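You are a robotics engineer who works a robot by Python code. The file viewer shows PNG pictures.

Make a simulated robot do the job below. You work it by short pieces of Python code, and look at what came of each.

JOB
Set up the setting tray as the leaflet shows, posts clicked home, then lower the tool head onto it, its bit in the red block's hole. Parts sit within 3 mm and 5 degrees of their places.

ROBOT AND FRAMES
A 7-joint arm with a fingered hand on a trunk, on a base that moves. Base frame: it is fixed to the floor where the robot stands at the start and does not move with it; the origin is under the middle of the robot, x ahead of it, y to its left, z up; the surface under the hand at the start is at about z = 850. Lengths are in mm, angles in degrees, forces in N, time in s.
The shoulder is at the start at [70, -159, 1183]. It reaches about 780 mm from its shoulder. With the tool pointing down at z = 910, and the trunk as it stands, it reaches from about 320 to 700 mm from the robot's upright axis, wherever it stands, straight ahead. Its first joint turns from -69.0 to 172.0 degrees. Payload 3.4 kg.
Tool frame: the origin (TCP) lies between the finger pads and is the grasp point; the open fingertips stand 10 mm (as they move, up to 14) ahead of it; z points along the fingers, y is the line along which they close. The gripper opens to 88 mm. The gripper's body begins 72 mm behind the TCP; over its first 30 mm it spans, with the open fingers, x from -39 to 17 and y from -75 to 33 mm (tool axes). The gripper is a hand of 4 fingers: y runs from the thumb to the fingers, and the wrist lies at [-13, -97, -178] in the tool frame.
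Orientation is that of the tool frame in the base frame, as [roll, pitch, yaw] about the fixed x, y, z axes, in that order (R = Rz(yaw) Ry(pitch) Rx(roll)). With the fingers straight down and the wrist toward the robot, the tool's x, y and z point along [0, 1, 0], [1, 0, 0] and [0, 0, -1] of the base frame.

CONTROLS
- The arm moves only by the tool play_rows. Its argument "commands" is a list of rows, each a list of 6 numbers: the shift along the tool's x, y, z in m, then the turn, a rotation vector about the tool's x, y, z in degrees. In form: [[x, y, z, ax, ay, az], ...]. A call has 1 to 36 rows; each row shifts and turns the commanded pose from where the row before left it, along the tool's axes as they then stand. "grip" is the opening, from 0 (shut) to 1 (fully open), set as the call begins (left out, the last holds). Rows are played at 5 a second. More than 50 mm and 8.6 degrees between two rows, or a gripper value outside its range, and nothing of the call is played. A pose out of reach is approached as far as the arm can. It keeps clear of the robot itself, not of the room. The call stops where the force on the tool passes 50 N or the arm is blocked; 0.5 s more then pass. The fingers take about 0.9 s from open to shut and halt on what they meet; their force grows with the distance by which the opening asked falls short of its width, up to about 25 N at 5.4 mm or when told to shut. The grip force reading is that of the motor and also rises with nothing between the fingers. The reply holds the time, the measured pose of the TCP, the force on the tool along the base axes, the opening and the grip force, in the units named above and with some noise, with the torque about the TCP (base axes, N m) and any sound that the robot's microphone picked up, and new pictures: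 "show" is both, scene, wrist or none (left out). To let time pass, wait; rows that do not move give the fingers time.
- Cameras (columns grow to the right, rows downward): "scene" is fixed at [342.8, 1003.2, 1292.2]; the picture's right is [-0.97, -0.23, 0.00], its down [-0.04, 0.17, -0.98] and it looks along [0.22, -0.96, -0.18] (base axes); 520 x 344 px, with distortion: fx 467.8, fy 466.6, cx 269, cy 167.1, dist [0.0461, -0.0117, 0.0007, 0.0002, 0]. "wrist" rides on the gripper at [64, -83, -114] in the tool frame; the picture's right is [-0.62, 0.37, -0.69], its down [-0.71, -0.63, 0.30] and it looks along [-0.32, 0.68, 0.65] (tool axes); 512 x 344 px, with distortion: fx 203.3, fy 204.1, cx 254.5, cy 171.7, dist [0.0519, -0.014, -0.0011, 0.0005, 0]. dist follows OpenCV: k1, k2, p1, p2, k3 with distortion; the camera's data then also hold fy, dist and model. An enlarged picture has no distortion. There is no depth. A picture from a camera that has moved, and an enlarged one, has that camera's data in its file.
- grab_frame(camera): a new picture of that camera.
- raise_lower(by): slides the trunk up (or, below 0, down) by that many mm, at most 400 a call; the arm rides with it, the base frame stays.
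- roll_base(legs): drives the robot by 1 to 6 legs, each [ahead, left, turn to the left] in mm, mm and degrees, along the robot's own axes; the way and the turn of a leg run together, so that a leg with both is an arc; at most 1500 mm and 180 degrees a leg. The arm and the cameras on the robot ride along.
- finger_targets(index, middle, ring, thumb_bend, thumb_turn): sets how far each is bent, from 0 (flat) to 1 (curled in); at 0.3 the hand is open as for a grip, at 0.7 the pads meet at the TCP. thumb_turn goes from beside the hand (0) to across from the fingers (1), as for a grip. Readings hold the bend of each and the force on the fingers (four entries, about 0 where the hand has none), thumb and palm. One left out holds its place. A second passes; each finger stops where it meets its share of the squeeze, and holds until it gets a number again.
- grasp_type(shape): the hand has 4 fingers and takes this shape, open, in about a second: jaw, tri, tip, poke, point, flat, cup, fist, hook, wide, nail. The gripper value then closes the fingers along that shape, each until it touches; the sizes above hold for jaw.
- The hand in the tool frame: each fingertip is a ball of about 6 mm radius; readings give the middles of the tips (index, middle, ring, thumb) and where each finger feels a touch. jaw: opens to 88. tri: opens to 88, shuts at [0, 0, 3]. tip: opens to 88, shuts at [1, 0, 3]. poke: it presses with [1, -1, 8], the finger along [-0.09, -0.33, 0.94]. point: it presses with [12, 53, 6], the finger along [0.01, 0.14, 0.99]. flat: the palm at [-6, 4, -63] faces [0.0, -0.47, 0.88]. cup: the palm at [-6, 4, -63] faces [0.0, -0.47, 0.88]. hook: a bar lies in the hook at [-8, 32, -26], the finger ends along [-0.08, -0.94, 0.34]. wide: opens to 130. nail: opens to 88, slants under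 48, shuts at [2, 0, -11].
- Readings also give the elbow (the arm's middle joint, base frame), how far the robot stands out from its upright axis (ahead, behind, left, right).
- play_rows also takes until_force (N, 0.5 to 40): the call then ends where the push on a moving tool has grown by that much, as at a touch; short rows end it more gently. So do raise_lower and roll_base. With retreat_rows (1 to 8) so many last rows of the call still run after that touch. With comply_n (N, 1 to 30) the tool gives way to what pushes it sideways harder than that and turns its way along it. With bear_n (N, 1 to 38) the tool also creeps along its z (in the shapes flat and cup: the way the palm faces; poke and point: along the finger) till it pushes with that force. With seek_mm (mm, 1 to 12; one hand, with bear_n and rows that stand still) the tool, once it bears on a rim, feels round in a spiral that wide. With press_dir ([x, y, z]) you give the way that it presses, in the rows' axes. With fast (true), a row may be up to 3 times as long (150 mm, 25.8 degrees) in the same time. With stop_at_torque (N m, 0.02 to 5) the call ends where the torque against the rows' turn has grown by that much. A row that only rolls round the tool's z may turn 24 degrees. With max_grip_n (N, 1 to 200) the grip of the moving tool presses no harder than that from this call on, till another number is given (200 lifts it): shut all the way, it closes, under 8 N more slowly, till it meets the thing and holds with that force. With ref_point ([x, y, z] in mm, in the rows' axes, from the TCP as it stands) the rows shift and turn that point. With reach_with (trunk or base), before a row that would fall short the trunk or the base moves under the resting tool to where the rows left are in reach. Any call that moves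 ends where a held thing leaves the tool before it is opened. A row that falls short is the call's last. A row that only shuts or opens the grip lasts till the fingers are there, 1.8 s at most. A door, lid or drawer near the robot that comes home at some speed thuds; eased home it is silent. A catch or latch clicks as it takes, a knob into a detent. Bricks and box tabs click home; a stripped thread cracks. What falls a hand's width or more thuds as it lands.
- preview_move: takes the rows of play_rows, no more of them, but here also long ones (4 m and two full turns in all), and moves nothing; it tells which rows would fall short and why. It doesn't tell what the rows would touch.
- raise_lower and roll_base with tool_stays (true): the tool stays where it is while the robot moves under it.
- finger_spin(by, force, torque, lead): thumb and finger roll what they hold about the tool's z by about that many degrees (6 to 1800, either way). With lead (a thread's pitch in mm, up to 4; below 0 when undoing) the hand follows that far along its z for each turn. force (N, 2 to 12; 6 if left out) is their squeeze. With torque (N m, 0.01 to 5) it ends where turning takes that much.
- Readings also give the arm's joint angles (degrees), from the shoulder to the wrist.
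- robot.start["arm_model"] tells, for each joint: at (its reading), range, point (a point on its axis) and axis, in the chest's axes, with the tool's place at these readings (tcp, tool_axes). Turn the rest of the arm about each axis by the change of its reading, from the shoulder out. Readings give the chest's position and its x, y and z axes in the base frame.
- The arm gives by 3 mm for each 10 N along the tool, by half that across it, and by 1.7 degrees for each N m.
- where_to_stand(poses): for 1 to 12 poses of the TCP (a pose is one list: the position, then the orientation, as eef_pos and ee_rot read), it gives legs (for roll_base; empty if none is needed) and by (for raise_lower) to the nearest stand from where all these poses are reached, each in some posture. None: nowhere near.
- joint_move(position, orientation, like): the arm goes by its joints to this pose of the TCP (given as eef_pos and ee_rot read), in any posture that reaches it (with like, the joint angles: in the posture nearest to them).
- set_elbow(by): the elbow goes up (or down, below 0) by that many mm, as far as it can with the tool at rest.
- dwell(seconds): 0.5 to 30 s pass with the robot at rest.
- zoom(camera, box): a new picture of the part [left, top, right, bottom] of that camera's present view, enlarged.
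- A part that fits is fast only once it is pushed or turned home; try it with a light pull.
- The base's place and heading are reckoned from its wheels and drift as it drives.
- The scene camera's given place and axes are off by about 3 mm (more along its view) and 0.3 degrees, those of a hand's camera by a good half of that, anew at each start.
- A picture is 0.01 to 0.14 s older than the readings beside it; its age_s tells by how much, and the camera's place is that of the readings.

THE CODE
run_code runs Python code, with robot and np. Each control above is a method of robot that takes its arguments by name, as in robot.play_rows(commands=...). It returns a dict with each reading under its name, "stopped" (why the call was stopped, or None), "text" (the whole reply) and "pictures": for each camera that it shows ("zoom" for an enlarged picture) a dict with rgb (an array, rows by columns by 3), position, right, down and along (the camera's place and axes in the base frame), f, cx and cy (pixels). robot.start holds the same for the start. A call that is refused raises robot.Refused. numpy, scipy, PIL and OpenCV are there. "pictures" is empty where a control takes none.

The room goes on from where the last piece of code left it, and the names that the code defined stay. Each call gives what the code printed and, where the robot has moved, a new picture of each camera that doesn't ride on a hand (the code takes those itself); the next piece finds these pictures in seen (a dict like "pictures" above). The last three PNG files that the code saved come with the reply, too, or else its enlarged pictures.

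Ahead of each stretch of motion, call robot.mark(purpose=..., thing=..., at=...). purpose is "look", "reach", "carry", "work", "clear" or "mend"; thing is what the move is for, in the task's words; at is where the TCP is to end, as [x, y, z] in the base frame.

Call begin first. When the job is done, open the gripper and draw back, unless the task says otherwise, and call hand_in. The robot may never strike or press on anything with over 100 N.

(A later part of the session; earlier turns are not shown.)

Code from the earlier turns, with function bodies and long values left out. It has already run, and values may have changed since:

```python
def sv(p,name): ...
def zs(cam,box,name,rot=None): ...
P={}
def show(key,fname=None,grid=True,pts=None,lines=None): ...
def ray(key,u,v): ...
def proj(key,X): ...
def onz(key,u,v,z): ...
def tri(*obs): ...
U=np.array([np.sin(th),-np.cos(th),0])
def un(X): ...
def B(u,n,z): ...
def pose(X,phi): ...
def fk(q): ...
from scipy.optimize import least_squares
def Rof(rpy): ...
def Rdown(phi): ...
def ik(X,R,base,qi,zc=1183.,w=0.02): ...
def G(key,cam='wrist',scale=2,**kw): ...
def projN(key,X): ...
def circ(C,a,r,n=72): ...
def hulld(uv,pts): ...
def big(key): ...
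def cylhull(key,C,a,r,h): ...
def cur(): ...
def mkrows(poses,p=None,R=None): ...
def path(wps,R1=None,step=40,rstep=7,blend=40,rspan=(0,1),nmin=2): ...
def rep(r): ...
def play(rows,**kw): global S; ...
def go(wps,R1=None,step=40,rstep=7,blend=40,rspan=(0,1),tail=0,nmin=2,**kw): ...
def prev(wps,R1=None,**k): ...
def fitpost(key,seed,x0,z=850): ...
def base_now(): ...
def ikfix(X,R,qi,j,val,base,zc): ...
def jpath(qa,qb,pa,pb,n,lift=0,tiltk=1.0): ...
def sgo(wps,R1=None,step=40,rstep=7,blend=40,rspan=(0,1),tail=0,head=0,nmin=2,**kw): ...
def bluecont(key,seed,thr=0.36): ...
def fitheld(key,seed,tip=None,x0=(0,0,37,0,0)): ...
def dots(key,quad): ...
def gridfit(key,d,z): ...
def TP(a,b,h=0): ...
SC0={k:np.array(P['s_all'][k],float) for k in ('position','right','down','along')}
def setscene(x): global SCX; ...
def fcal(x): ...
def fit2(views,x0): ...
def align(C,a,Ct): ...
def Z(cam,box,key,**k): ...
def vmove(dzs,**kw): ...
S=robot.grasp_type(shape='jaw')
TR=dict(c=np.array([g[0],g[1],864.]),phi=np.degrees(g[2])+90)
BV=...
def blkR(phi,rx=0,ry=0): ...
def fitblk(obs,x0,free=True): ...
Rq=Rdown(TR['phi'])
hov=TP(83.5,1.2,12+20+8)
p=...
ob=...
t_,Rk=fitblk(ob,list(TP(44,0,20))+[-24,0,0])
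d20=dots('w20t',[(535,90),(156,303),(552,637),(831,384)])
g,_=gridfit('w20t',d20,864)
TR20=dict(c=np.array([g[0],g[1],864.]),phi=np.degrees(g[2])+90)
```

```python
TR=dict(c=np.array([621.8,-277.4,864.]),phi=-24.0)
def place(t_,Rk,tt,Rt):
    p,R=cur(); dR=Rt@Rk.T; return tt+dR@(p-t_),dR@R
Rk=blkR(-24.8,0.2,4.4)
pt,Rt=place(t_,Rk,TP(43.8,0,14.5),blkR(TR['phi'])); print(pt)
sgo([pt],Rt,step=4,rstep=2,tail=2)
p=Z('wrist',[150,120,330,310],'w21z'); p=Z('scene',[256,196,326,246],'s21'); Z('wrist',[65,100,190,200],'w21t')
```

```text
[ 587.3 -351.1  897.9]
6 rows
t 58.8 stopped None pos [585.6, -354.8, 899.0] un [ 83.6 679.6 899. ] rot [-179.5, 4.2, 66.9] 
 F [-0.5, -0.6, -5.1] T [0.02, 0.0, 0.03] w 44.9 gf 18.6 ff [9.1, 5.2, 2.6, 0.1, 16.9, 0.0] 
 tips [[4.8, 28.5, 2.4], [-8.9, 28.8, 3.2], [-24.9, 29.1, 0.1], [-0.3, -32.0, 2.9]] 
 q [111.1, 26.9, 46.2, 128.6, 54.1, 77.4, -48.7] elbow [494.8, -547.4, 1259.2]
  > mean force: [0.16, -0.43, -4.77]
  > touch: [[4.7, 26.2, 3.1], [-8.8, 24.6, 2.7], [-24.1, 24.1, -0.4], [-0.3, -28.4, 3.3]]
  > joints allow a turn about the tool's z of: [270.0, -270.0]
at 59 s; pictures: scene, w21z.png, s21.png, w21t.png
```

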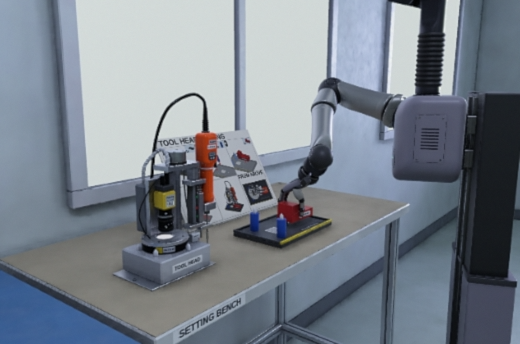

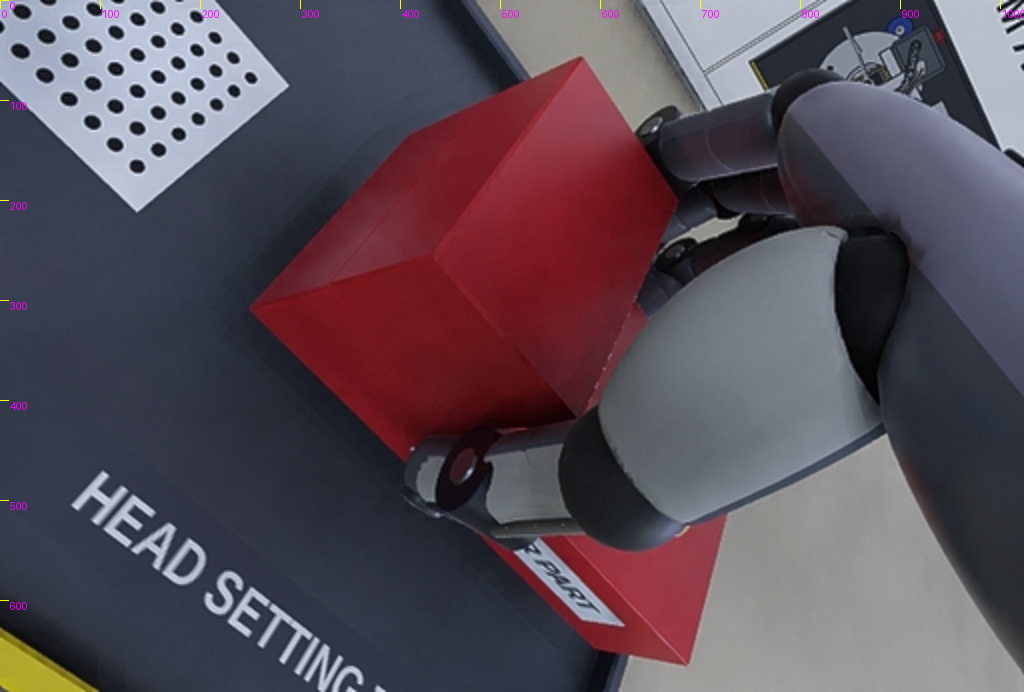

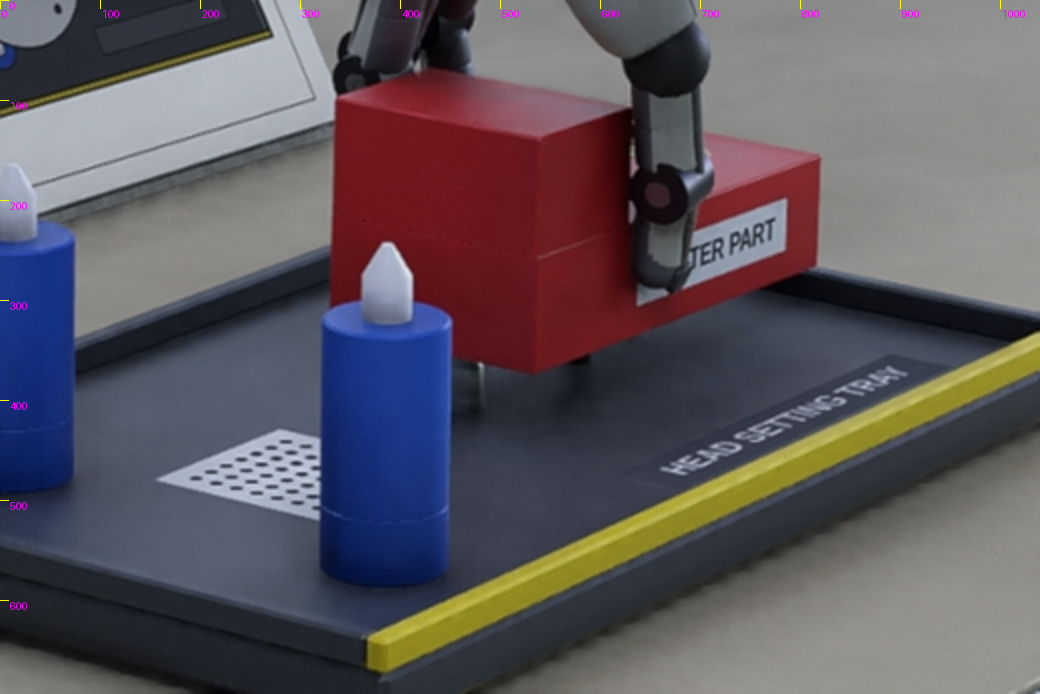

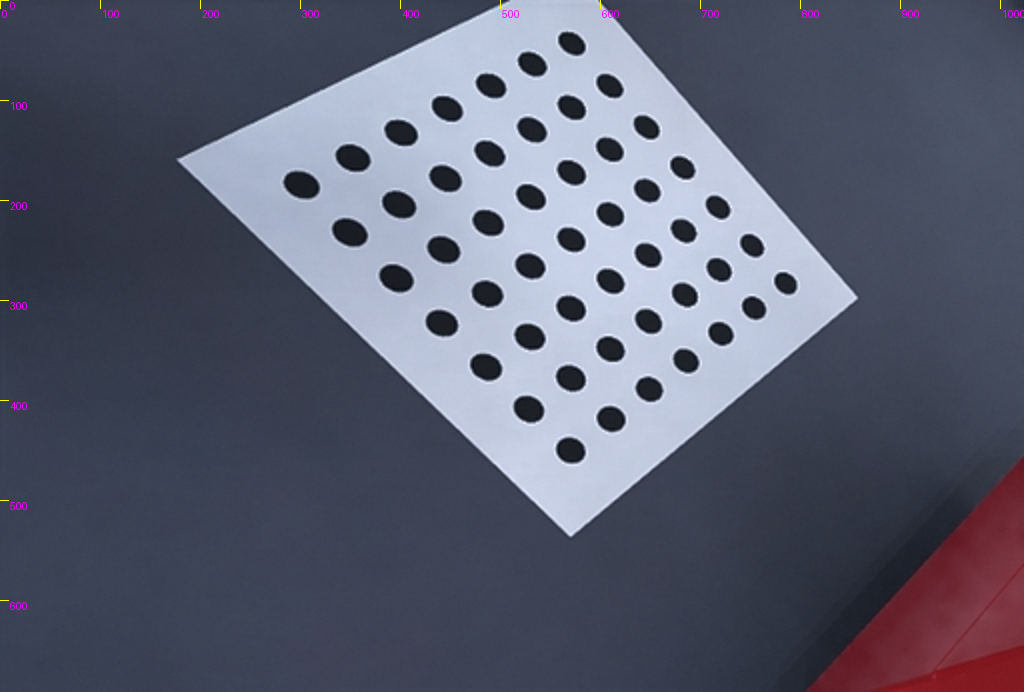

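```python
d21=dots('w21t',[(572,-32),(177,159),(570,537),(858,298)])
def traypose(key,d):
    g,_=gridfit(key,d,864); g2,_=gridfit(key,d,866); z=864+2*(g[3]-5.3)/(g[3]-g2[3]); g,_=gridfit(key,d,z)
    return dict(c=np.array([g[0],g[1],z]),phi=np.degrees(g[2])+90)
tr=traypose('w21t',d21)
def intray(X,tr=None):
    tr=tr or TR; return blkR(tr['phi']).T@(np.array(X)-tr['c'])
ob=[('w21z','botLF',250,307,1),('w21z','hiLF',435,259,1),('w21z','hiF',579,418,.5),('w21z','hiB',679,202,1),('w21z','hiLB',582,56,1),('w21z','botLB',410,135,.7),('w21z','lowRF',688,665,1),('w21z','botRF',602,652,.4)]
t_,Rk=fitblk(ob,list(TP(44,0,20))+[-24,0,0])
print('wrist: left end',intray(t_,tr),'right end',intray(t_+Rk@[113,0,0],tr))
for nm,(u,v) in dict(botLF=(534,374),botRF=(816,265),hiLF=(538,139),hiLB=(337,97),lowRF=(820,155)).items():
    print(nm,(u,v),projN('s21',TP(43.8,0,14.5)+blkR(-24)@BV[nm]),projN('s21',TP(0,0,0)+blkR(-24)@intray(t_+Rk@BV[nm],tr)))
print('ref sq corner',(157,480),projN('s21',TP(-22.2,22.2)),'pin2 base',(579,361),projN('s21',TP(104.1,0)))
```

```text
w21t 49 864 [ 621.4 -276.9] phi -23.94 pitch 5.3334 rms 0.013
w21t 49 866 [ 620.3 -276.6] phi -23.94 pitch 5.261 rms 0.013
w21t 49 864.9218715149885 [ 620.9 -276.8] phi -23.94 pitch 5.3 rms 0.013
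[601.48, -318.22, 881.52, -24.09, 0.23, 0.57] [ 0.3  2.  -0.8 -2.6  0.1  3.6  0.6 -0.6  0.8  0.5 -0.1  0.9  0.3 -0.5
 -2.9 -2.2  0.   0. ]
wrist: left end [45.8 -0.9 16.6] right end [158.8  -1.2  15.5]
botLF (534, 374) [[524.1 382.5]] [[532.7 372.1]]
botRF (816, 265) [[804.5 264.1]] [[813.5 259.4]]
hiLF (538, 139) [[526.9 147.9]] [[537.7 137.2]]
hiLB (337, 97) [[322.5 108.4]] [[333.6  96.9]]
lowRF (820, 155) [[806.7 154.3]] [[816.7 149.5]]
ref sq corner (157, 480) [[153.5 481.4]] pin2 base (579, 361) [[576.3 359.1]]
at 59 s; pictures: none, as the robot has not moved
```

```python
robot.mark(purpose='carry',thing='red block',at=[587,-352,882])
p,R=cur(); dv=blkR(-24)@np.array([-2.0,1.0,0])
ps=[(p+dv*min(1,z/2.5)+[0,0,-z],R) for z in (1,2.5,5,8,11,14,17,20,22)]
play(mkrows(ps),until_force=7)
p=Z('scene',[256,196,326,246],'s22')
```

```text
t 61.3 stopped stopped in row 9: the force on the tool changed by as much as was asked; the commanded pose now lies on the row's line, as far along as the tool got pos [586.9, -351.7, 884.4] un [ 80.2 679.5 884.4] rot [-179.5, 4.3, 66.9] 
 F [0.7, 0.4, -3.1] T [-0.02, -0.01, 0.0] w 45.3 gf 17.9 ff [9.3, 6.0, 2.9, 0.0, 17.0, 0.0] 
 tips [[4.8, 28.5, 2.4], [-8.9, 28.8, 3.2], [-24.1, 29.3, -0.7], [1.2, -31.7, 3.0]] 
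 q [108.8, 25.3, 45.2, 126.6, 52.3, 76.7, -47.3] elbow [498.1, -540.1, 1249.7]
  > touch: [[4.9, 25.7, 3.0], [-8.9, 24.6, 3.4], [-24.7, 24.7, -1.5], [0.2, -28.9, 2.7]]
  > joints allow a turn about the tool's z of: [270.0, -260.0]
  > stopped in row 9: the force on the tool changed by as much as was asked; the commanded pose now lies on the row's line, as far along as the tool got
at 61 s; pictures: scene, s22.png
```

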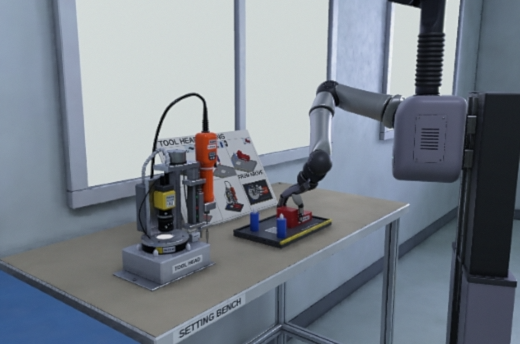

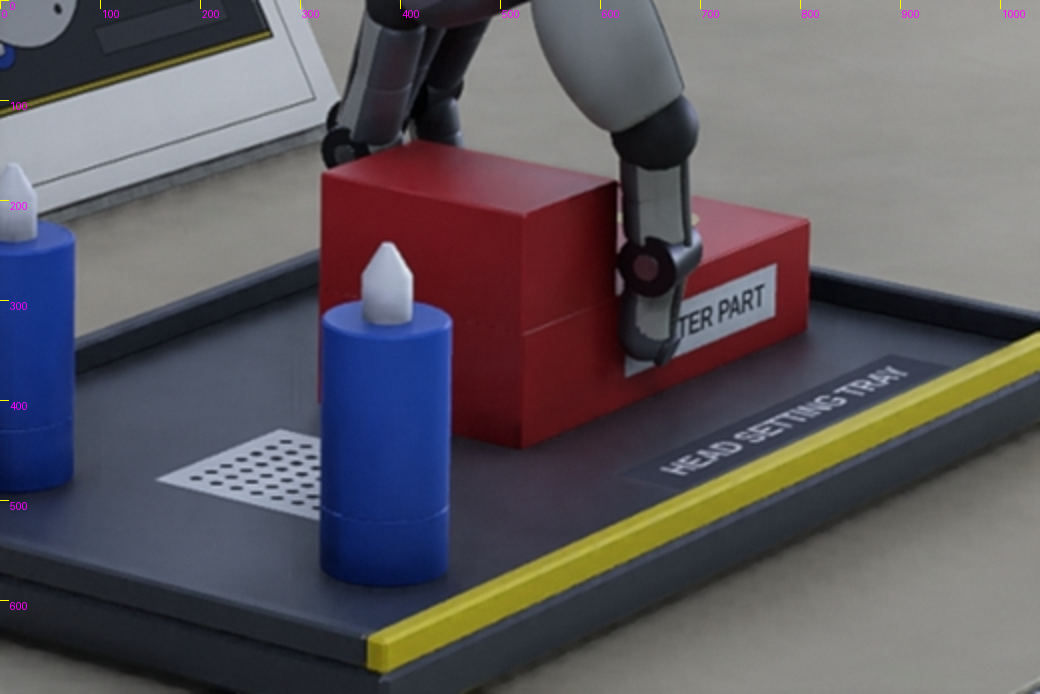

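```python
Z('scene',[130,135,230,202],'sh_top'); Z('scene',[125,212,225,279],'sh_bot')
X,e=tri(('w14bit',457,432),('w10bit',0,0)) if False else (None,None)
show('w10bit')
```

```text
at 61 s; pictures: sh_top.png, sh_bot.png, w10bit.png
```

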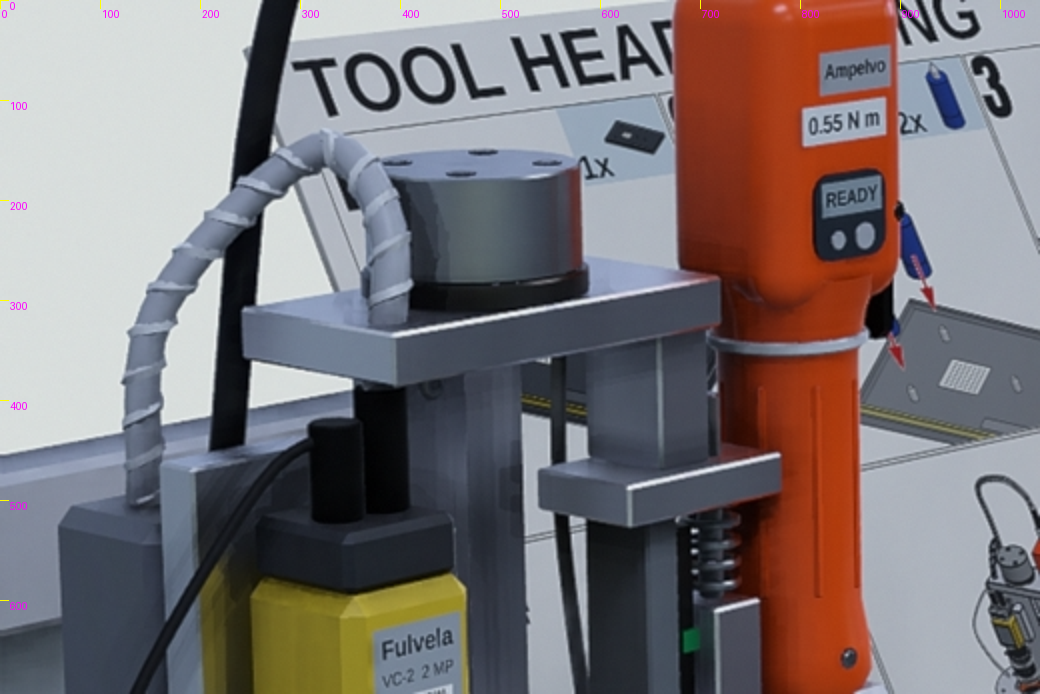

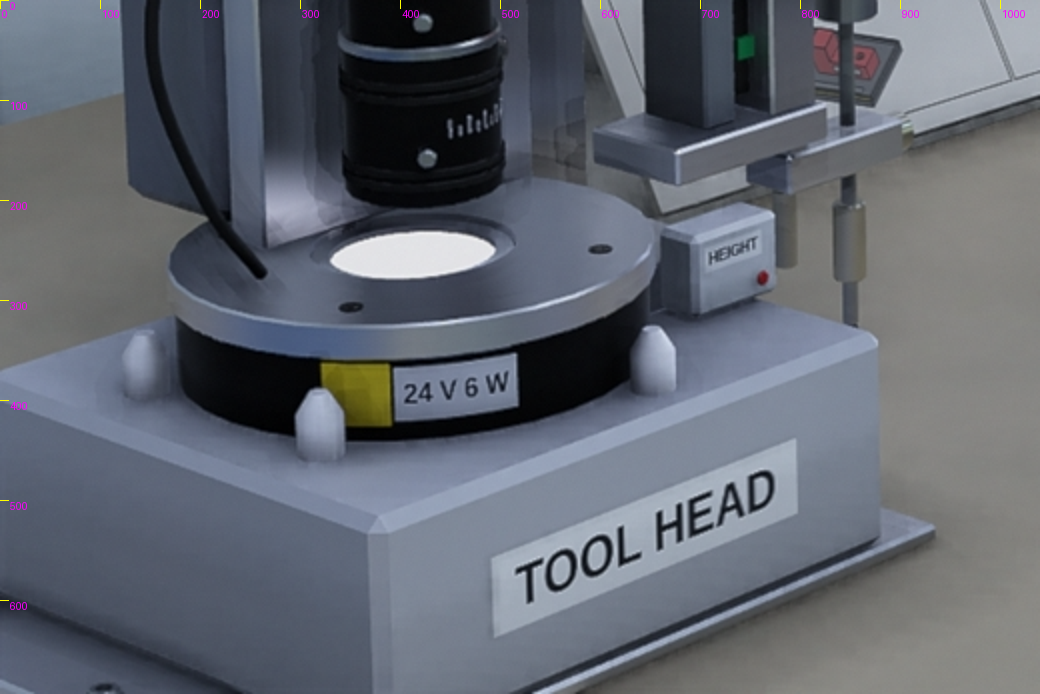

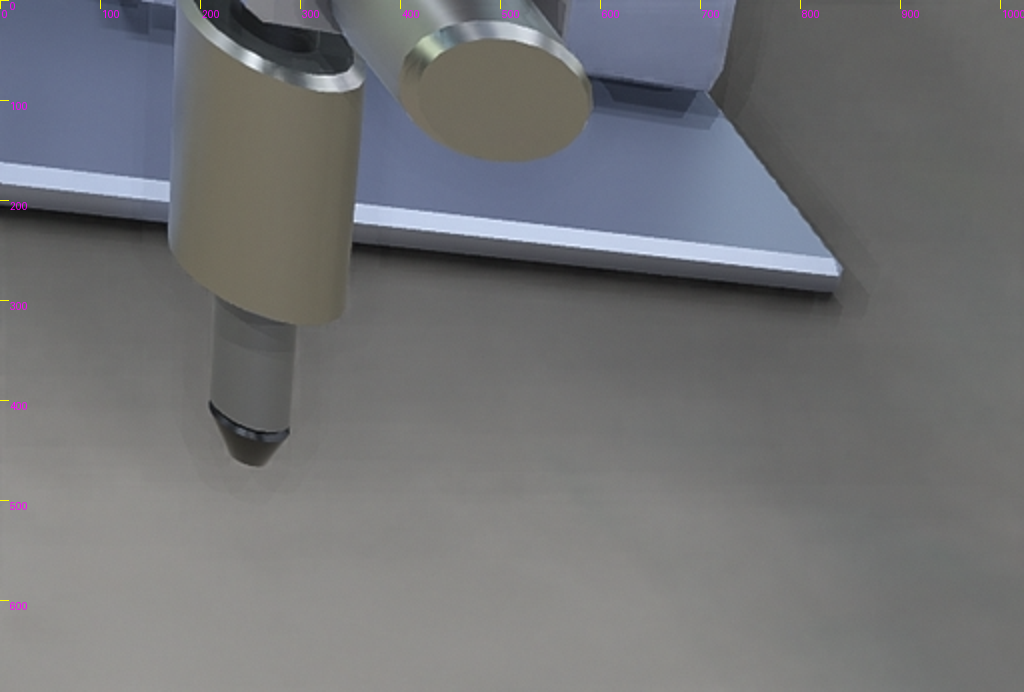

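```python
X,e=tri(('w14bit',458,428),('w10bit',250,455)); print('bit tip',X,un(X),e); bit0=X
X,e=tri(('w14bit',627,190),('sh_bot',849,205)); print('collar top',X,un(X),e)
X,e=tri(('w14bit',627,190),('w10bit',272,35)); print('collar top w',X,un(X),e)
X,e=tri(('w14bit',622,313),('w10bit',843,270)); print('stand corner',X,un(X),e)
for nm,(k,u,v,z) in dict(c1=('s_head',305,609,852),c2=('s_head',433,658,852),c3=('sh_bot',935,528,853)).items(): print(nm,un(onz(k,u,v,z)))
# head frame: origin ring centre at its underside, x toward the bit
HP=dict(flange=(52.2,14,'zf'),plNL=(6.5,-11.75,'zp'),plFL=(6.5,39,'zp'),plNR=(105,-11.75,'zp'),sc1=(-36.2,-22.8,'zr'),sc2=(24.3,-35.7,'zr'),collar=(139,0,'zc'))
ho=[('sh_top','flange',471,163),('sh_top','plNL',396,335),('sh_top','plFL',243,309),('sh_top','plNR',720,277),('sh_bot','sc1',350,307),('sh_bot','sc2',600,249),('sh_bot','collar',849,205),('w14bit','collar',627,190),('w10bit','collar',272,35)]
def fh(x):
    zz=dict(zip(('zf','zp','zr','zc'),x[3:])); e=[]
    for k,n,u,v in ho:
        a,b,z=HP[n]; X=np.r_[x[:2],0]+blkR(x[2])@np.array([a,b,0])+[0,0,zz[z]]; o,d=ray(k,u,v); w=X-o; w-=d*(w@d); e+=[w@P[k]['right'],w@P[k]['down']]
    return np.array(e)
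s=least_squares(fh,[840,20,-24,1150,1120,930,920]); print(s.x,un(np.r_[s.x[:2],0]),s.fun); HX=s.x
Hc=np.r_[HX[:2],0]; fl=Hc+blkR(HX[2])@np.array([52.2,14,0])+[0,0,HX[3]]; print('flange top',fl,un(fl))
def zat(k,u,v,XY):
    o,d=ray(k,u,v); t=((np.array(XY[:2])-o[:2])@d[:2])/(d[:2]@d[:2]); return (o+t*d)[2]
e_=(SC0['position']-Hc); e_[2]=0; e_/=np.linalg.norm(e_)
print('ring bottom',zat('sh_bot',400,440,Hc+e_*51),'black top',zat('sh_bot',400,360,Hc+e_*53),'flange side bottom',zat('sh_top',471,283,fl+e_*24),'black ring bottom',zat('sh_top',471,311,fl+e_*25.5))
oc=Hc+blkR(HX[2])@np.array([139,0,0]); print('orange top',zat('s_head',601,155,oc),'cable top',zat('s_head',560,27,Hc+blkR(HX[2])@np.array([100,5,0])),'cable over flange',zat('s_head',508,43,fl),'spiral top',zat('sh_top',328,130,Hc+blkR(HX[2])@np.array([20,25,0])))
print('pin tip',zat('sh_bot',319,388,Hc+e_*58),'pin base',zat('sh_bot',320,452,Hc+e_*58))
```

```text
bit tip [762.7 -92.8 871.4] [-228.   733.7  871.4] [0.0, 0.0]
collar top [762.  -93.  907.6] [-227.6  733.2  907.6] [0.69, 0.69]
collar top w [762.5 -92.7 906.6] [-228.   733.5  906.6] [0.01, 0.01]
stand corner [844.4 -82.5 851.5] [-270.9  804.   851.5] [0.08, 0.08]
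c1 [-458.8  809.5  852. ]
c2 [-455.6  672.2  852. ]
c3 [-269.9  665.3  853. ]
[ 819.9   33.1  -24.8 1128.6 1097.9  935.   907.7] [-366.2  734.2    0. ] [-0.4  0.  -0.6  0.   0.5  0.2 -0.5 -0.2  0.3  0.1  0.2 -0.1  0.8  0.6
  0.5 -0.2 -0.1 -0.2]
flange top [ 810.7  -20.2 1128.6] [-313.9  747.7 1128.6]
ring bottom 907.6195337155361 black top 926.5527651846122 flange side bottom 1104.7340807370094 black ring bottom 1098.5744204252328
orange top 1164.882686498784 cable top 1263.0926894244953 cable over flange 1252.3425251227538 spiral top 1138.8470978170908
pin tip 923.5296291465654 pin base 909.080849842469
at 61 s; pictures: none, as the robot has not moved
```

```python
qn=np.array(S['joint angles']); print(qn)
def track(seq,base,q,zc=1183.,n=6):
    out=[]
    for (X0,X1) in zip(seq[:-1],seq[1:]):
        for t in np.linspace(0,1,n+1)[1:]:
            q,e,js=ik(X0+(X1-X0)*t,Rdown(-24.5),base,q,zc)
        print('   ',un(X1),q,round(e,1),'elbow',js[3])
    return q
base,zc=base_now(); p,R=cur()
for (u,n) in [(-205,255),(-205,220),(-260,230),(-150,230)]:
    b=B(u,n,0); dlt=b-np.array([base[0],base[1],0]); print('stand',u,n,dlt)
    pre=B(-314,615,1150)
    q=track([p,p+[0,0,70],pre-dlt],base,qn)
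    q=track([pre,B(-314,748,1117),B(-314,748,1187),B(-130,700,1187),B(48,696,1187),B(48,696,1125)],(b[0],b[1],0),q)
```

```text
[108.8  25.3  45.2 126.6  52.3  76.7 -47.3]
stand -205 255 [135.6 360.1   0. ]
    [ 80.2 679.5 954.4] [119.5  33.   50.1 134.   59.9  77.7 -50.8] 0.0 elbow [ 470.6 -570.2 1289.3]
    [  70.   638.9 1150. ] [141.8  36.9  73.1 130.2  96.9  90.8 -69.5] 0.0 elbow [ 402.  -582.2 1367.4]
    [-314.  748. 1117.] [131.9  40.5  62.8 113.1  82.   81.  -86.7] 0.0 elbow [ 561.9 -238.5 1327.2]
    [-314.  748. 1187.] [137.2  39.1  67.4 106.   89.6  86.5 -94.8] 0.0 elbow [ 549.7 -232.  1347.7]
    [-130.  700. 1187.] [ 151.7   79.8   67.1  131.1   86.9  101.  -110.5] 0.0 elbow [ 428.2 -347.  1245. ]
    [  48.  696. 1187.] [ 156.3  108.8   79.   123.8   77.3  115.  -149.6] 0.0 elbow [ 362.1 -350.3 1123.4]
    [  48.  696. 1125.] [ 152.8  120.    75.   131.    71.1  109.  -152.2] 0.0 elbow [ 336.2 -332.6 1077.4]
stand -205 220 [103.7 374.4   0. ]
    [ 80.2 679.5 954.4] [119.5  33.   50.1 134.   59.9  77.7 -50.8] 0.0 elbow [ 470.6 -570.2 1289.3]
    [  70.   673.9 1150. ] [140.8  38.6  69.5 125.9  93.2  88.8 -75.3] 0.0 elbow [ 403.7 -589.6 1359.8]
    [-314.  748. 1117.] [130.3  39.6  61.3 106.1  81.5  78.  -92.2] 0.0 elbow [ 536.1 -220.8 1323.2]
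    [-314.  748. 1187.] [ 135.4   37.9   65.5   99.    88.6   83.6 -100.1] 0.0 elbow [ 525.6 -212.9 1344. ]
    [-130.  700. 1187.] [ 150.4   77.4   63.9  124.6   84.1   96.6 -114.4] 0.0 elbow [ 404.2 -329.3 1252.5]
    [  48.  696. 1187.] [ 156.3  105.2   73.8  117.7   74.9  109.6 -150.9] 0.0 elbow [ 339.2 -339.3 1138. ]
    [  48.  696. 1125.] [ 152.7  115.2   70.   124.6   69.1  103.8 -152.4] 0.0 elbow [ 315.8 -326.6 1095. ]
stand -260 230 [135.4 420.5   0. ]
    [ 80.2 679.5 954.4] [119.5  33.   50.1 134.   59.9  77.7 -50.8] 0.0 elbow [ 470.6 -570.2 1289.3]
    [ 125.   663.9 1150. ] [146.6  50.4  67.  135.5  94.   90.5 -78.2] 0.0 elbow [ 365.6 -634.9 1343.6]
    [-314.  748. 1117.] [135.4  50.8  58.2 115.4  79.8  79.1 -94.5] 0.0 elbow [ 530.4 -217.2 1312.6]
    [-314.  748. 1187.] [ 140.7   48.5   62.8  108.2   87.9   84.7 -102.1] 0.0 elbow [ 522.  -208.5 1333.6]
    [-130.  700. 1187.] [ 155.3   89.1   64.5  126.7   82.   102.7 -124. ] 0.0 elbow [ 406.2 -295.2 1206.2]
    [  48.  696. 1187.] [ 158.8  109.8   78.   112.6   71.7  113.3 -162.7] 0.0 elbow [ 363.1 -288.7 1117.9]
    [  48.  696. 1125.] [ 155.9  120.5   74.7  119.3   67.1  107.5 -164.9] 0.0 elbow [ 341.1 -271.2 1073. ]
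stand -150 230 [ 90.3 320.1   0. ]
    [ 80.2 679.5 954.4] [119.5  33.   50.1 134.   59.9  77.7 -50.8] 0.0 elbow [ 470.6 -570.2 1289.3]
    [  15.   663.9 1150. ] [136.4  27.1  73.1 117.3  94.   89.4 -71.8] 0.0 elbow [ 433.4 -539.  1367.4]
    [-314.  748. 1117.] [126.7  29.4  64.6  98.9  83.1  79.3 -88.9] 0.0 elbow [ 550.2 -230.7 1327.3]
    [-314.  748. 1187.] [131.6  27.9  68.7  91.8  89.3  84.7 -96.9] 0.0 elbow [ 538.2 -223.6 1348.4]
    [-130.  700. 1187.] [ 145.9   66.6   66.4  124.1   86.8   94.1 -104.3] 0.0 elbow [ 422.4 -362.5 1289.4]
    [  48.  696. 1187.] [ 153.7  100.2   72.6  124.4   78.7  108.1 -138.3] 0.0 elbow [ 334.8 -396.5 1159.6]
    [  48.  696. 1125.] [ 149.5  109.8   68.3  131.6   71.6  102.4 -139.1] 0.0 elbow [ 310.9 -388.6 1118.3]
at 61 s; pictures: none, as the robot has not moved
```

```python
p,R=cur()
robot.mark(purpose='clear',thing='red block',at=[587,-352,950])
play(mkrows([(p+[0,0,-1],R)]*2),grip=0.92)
base,zc=base_now(); dlt=B(-110,205,0)-np.array([base[0],base[1],0]); print(dlt)
Rh=Rdown(-24.8); pre=B(-312,592,1150)
robot.mark(purpose='reach',thing='tool head',at=[float(v) for v in fl+[0,0,-12]])
p,R=cur()
if sgo([p+[0,0,75],pre-dlt],Rh,step=48,blend=50,rspan=(.2,.8),tail=1):
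    r=G('w23'); Z('wrist',[60,160,260,344],'w23z'); Z('scene',[236,196,336,256],'s23')
```

```text
t 62.3 stopped None pos [586.6, -351.1, 882.6] un [ 79.8 679.  882.6] rot [-179.5, 4.3, 66.9] 
 F [-0.3, 0.3, -0.4] T [-0.02, -0.01, -0.02] w 76.5 gf 0.1 ff [0.0, 0.0, 0.0, 0.0, 0.0, 0.2] 
 tips [[5.3, 43.8, 3.7], [-8.6, 42.7, 4.6], [-23.6, 42.3, 0.7], [1.2, -44.8, 2.9]] 
 q [108.5, 25.1, 45.1, 126.5, 52.1, 76.6, -47.1] elbow [502.4, -534.9, 1251.7]
  > joints allow a turn about the tool's z of: [270.0, -260.0]
[ 51.9 294.7   0. ]
10 rows
t 65.5 stopped None pos [612.6, -252.9, 1149.0] un [ -20.4  662.4 1149. ] rot [179.7, 0.1, 65.3] 
 F [-0.2, -0.2, 0.6] T [0.0, -0.03, 0.01] w 80.5 gf 0.1 ff [0.1, 0.0, 0.0, 0.0, 0.1, 0.0] 
 tips [[4.6, 46.2, 3.4], [-8.7, 46.7, 2.0], [-22.9, 47.2, 0.2], [0.7, -46.2, 2.2]] 
 q [133.7, 19.2, 73.6, 109.8, 93.5, 89.5, -71.1] elbow [447.7, -503.5, 1372.5]
  > joints allow a turn about the tool's z of: [290.0, -80.0]
at 66 s; pictures: scene, w23.png, w23z.png, s23.png
```

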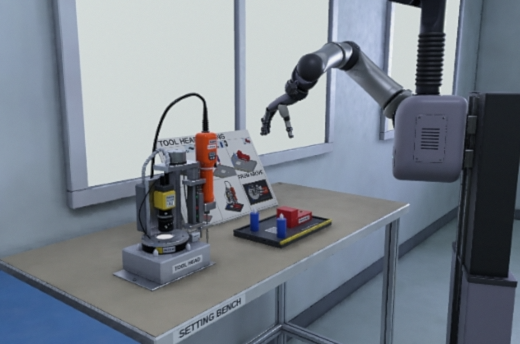

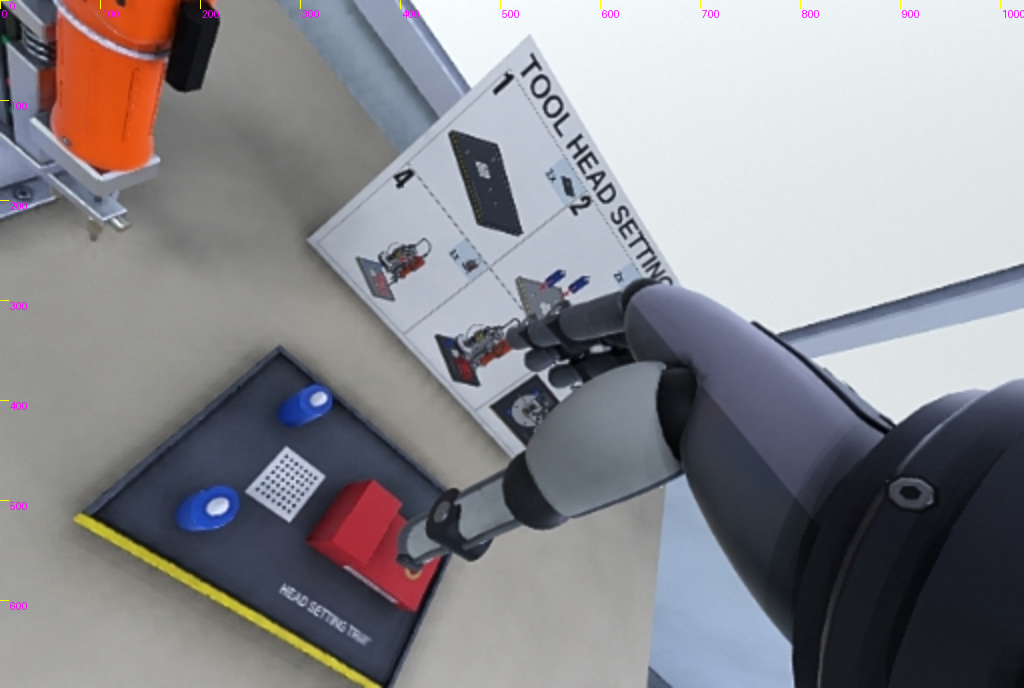

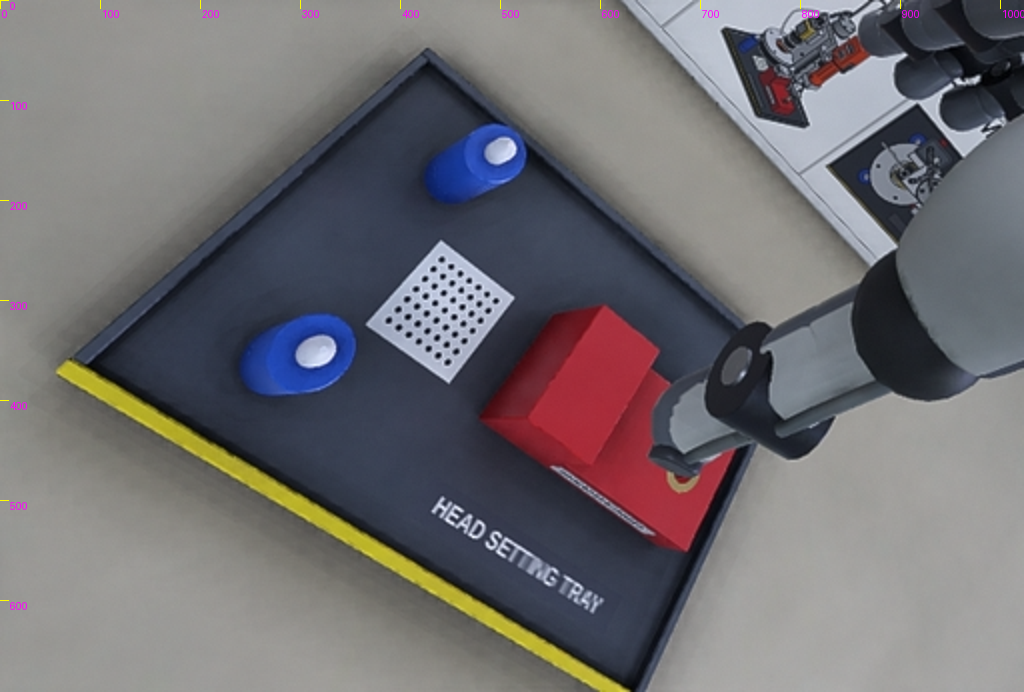

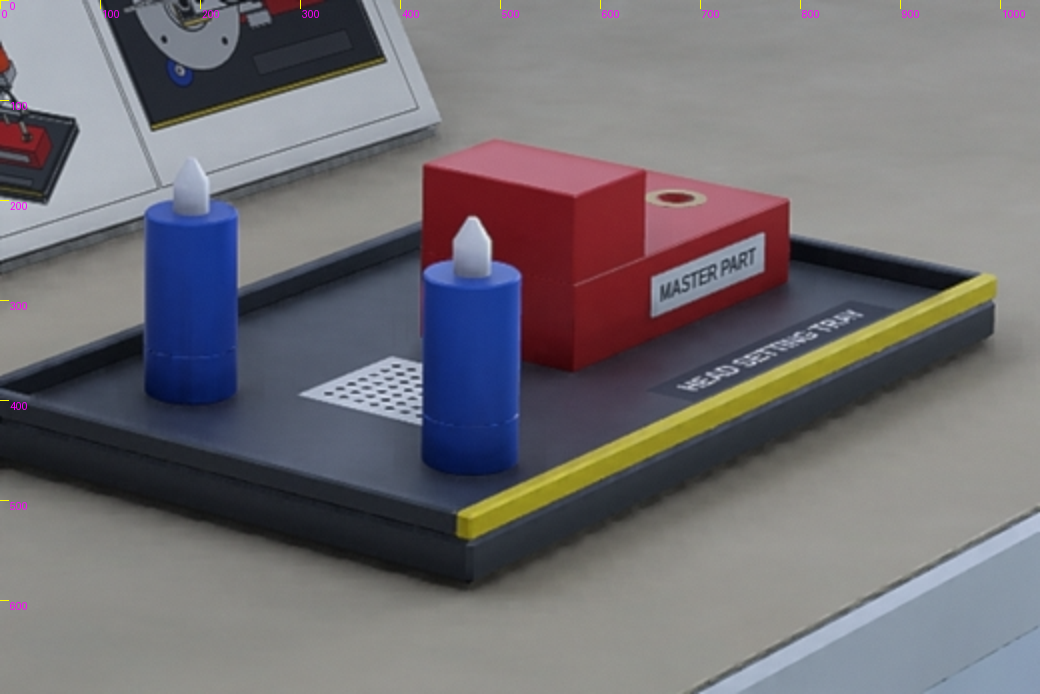

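```python
Z('wrist',[110,210,175,270],'w23t'); Z('wrist',[0,0,130,130],'w23h')
print('block corners',[intray(onz('w23z',u,v,864+h)) for u,v,h in [(481,417,0),(604,305,51.6),(659,353,51.6),(594,464,51.6),(685,552,25.7)]])
p,R=cur(); dlt=pre-p; print(dlt)
S=robot.roll_base(legs=[[float(dlt[0]),float(dlt[1]),0]]); rep(S); print(S['robot x, y, heading'])
r=G('w24')
```

```text
block corners [array([ 44.1, -27.9,   0. ]), array([43.8, 24.6, 51.6]), array([79.6, 23.4, 51.6]), array([ 79.8, -28. ,  51.6]), array([156.5, -30.4,  25.7])]
[ 55.3 294.8   1. ]
t 68.0 stopped None pos [672.7, 34.1, 1148.2] un [-306.9  599.6 1148.2] rot [179.7, 0.1, 64.2] 
 F [0.4, 0.1, 0.1] T [-0.02, 0.02, 0.03] w 80.5 gf 0.0 ff [0.1, 0.1, 0.0, 0.1, 0.0, 0.0] 
 tips [[4.6, 46.2, 3.4], [-8.7, 46.7, 2.0], [-22.9, 47.2, 0.2], [0.7, -46.2, 2.2]] 
 q [133.8, 19.2, 73.6, 109.8, 93.5, 89.5, -71.0] elbow [503.9, -212.2, 1368.2]
[232.9, 20.0, -1.0]
at 68 s; pictures: scene, w23t.png, w23h.png, w24.png
```

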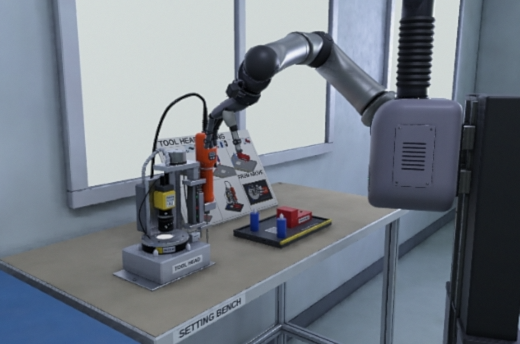

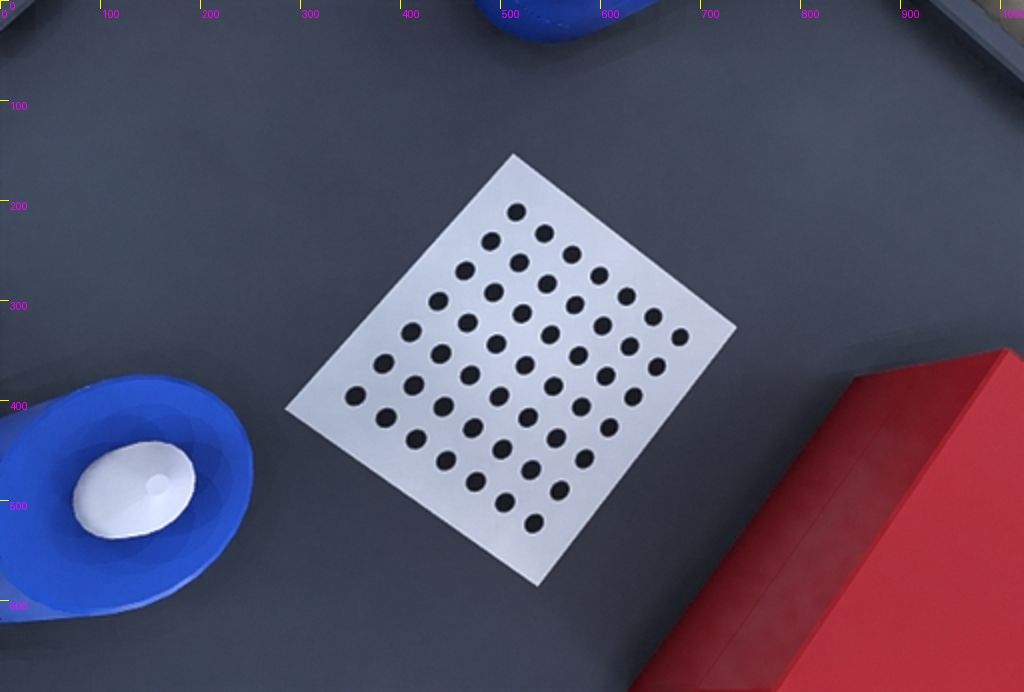

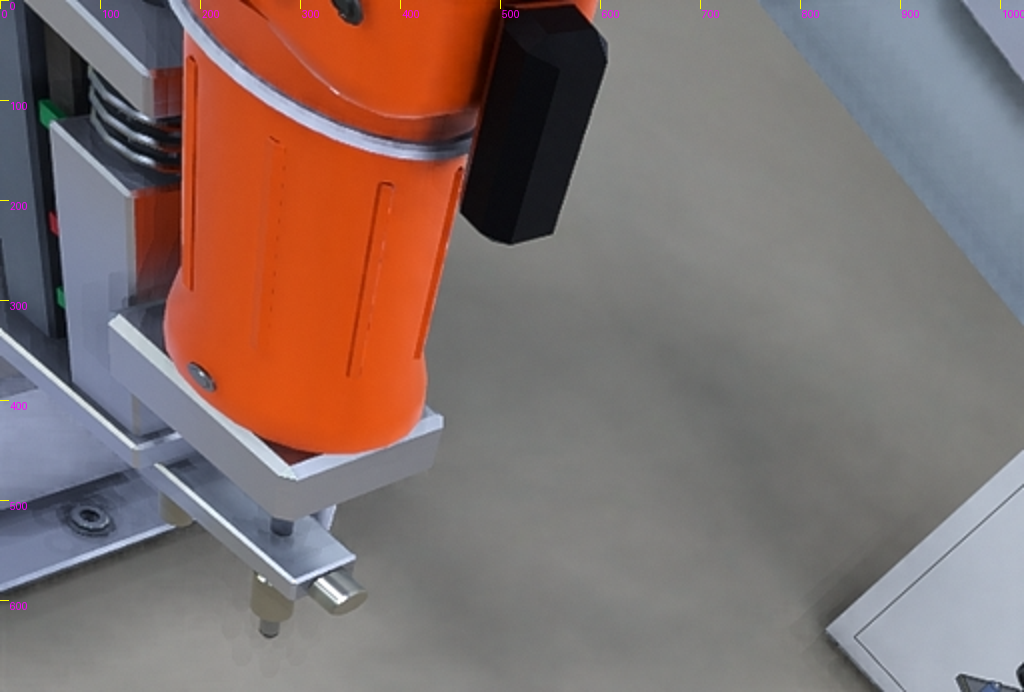

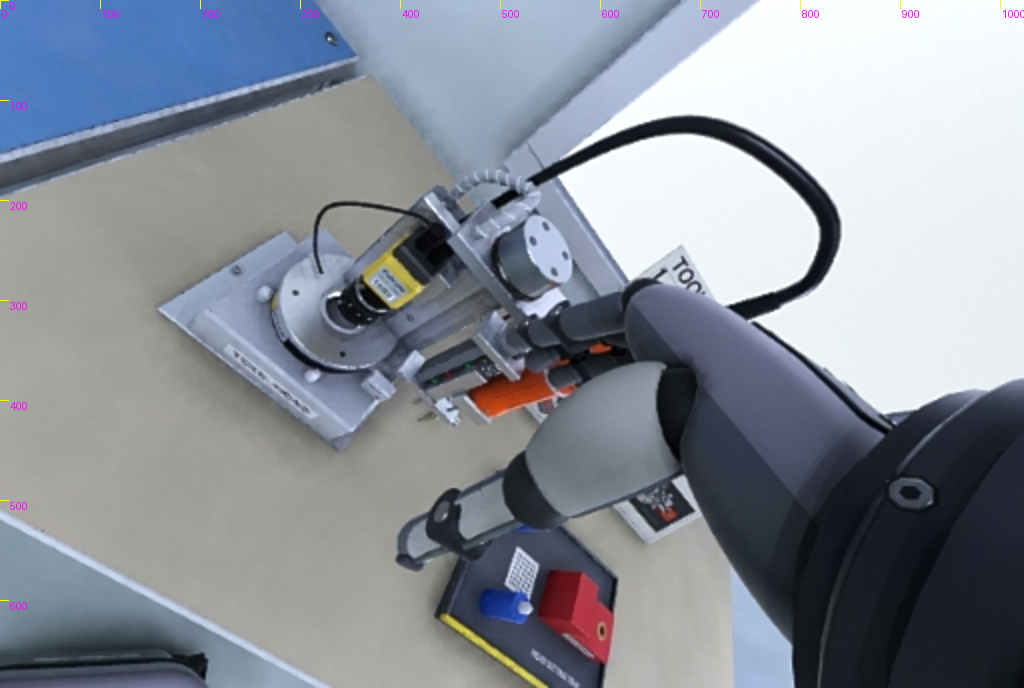

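```python
Z('wrist',[205,78,305,158],'w24top'); Z('wrist',[120,115,245,222],'w24bot'); Z('wrist',[215,258,320,342],'w24tray')
```

```text
at 68 s; pictures: w24top.png, w24bot.png, w24tray.png
```

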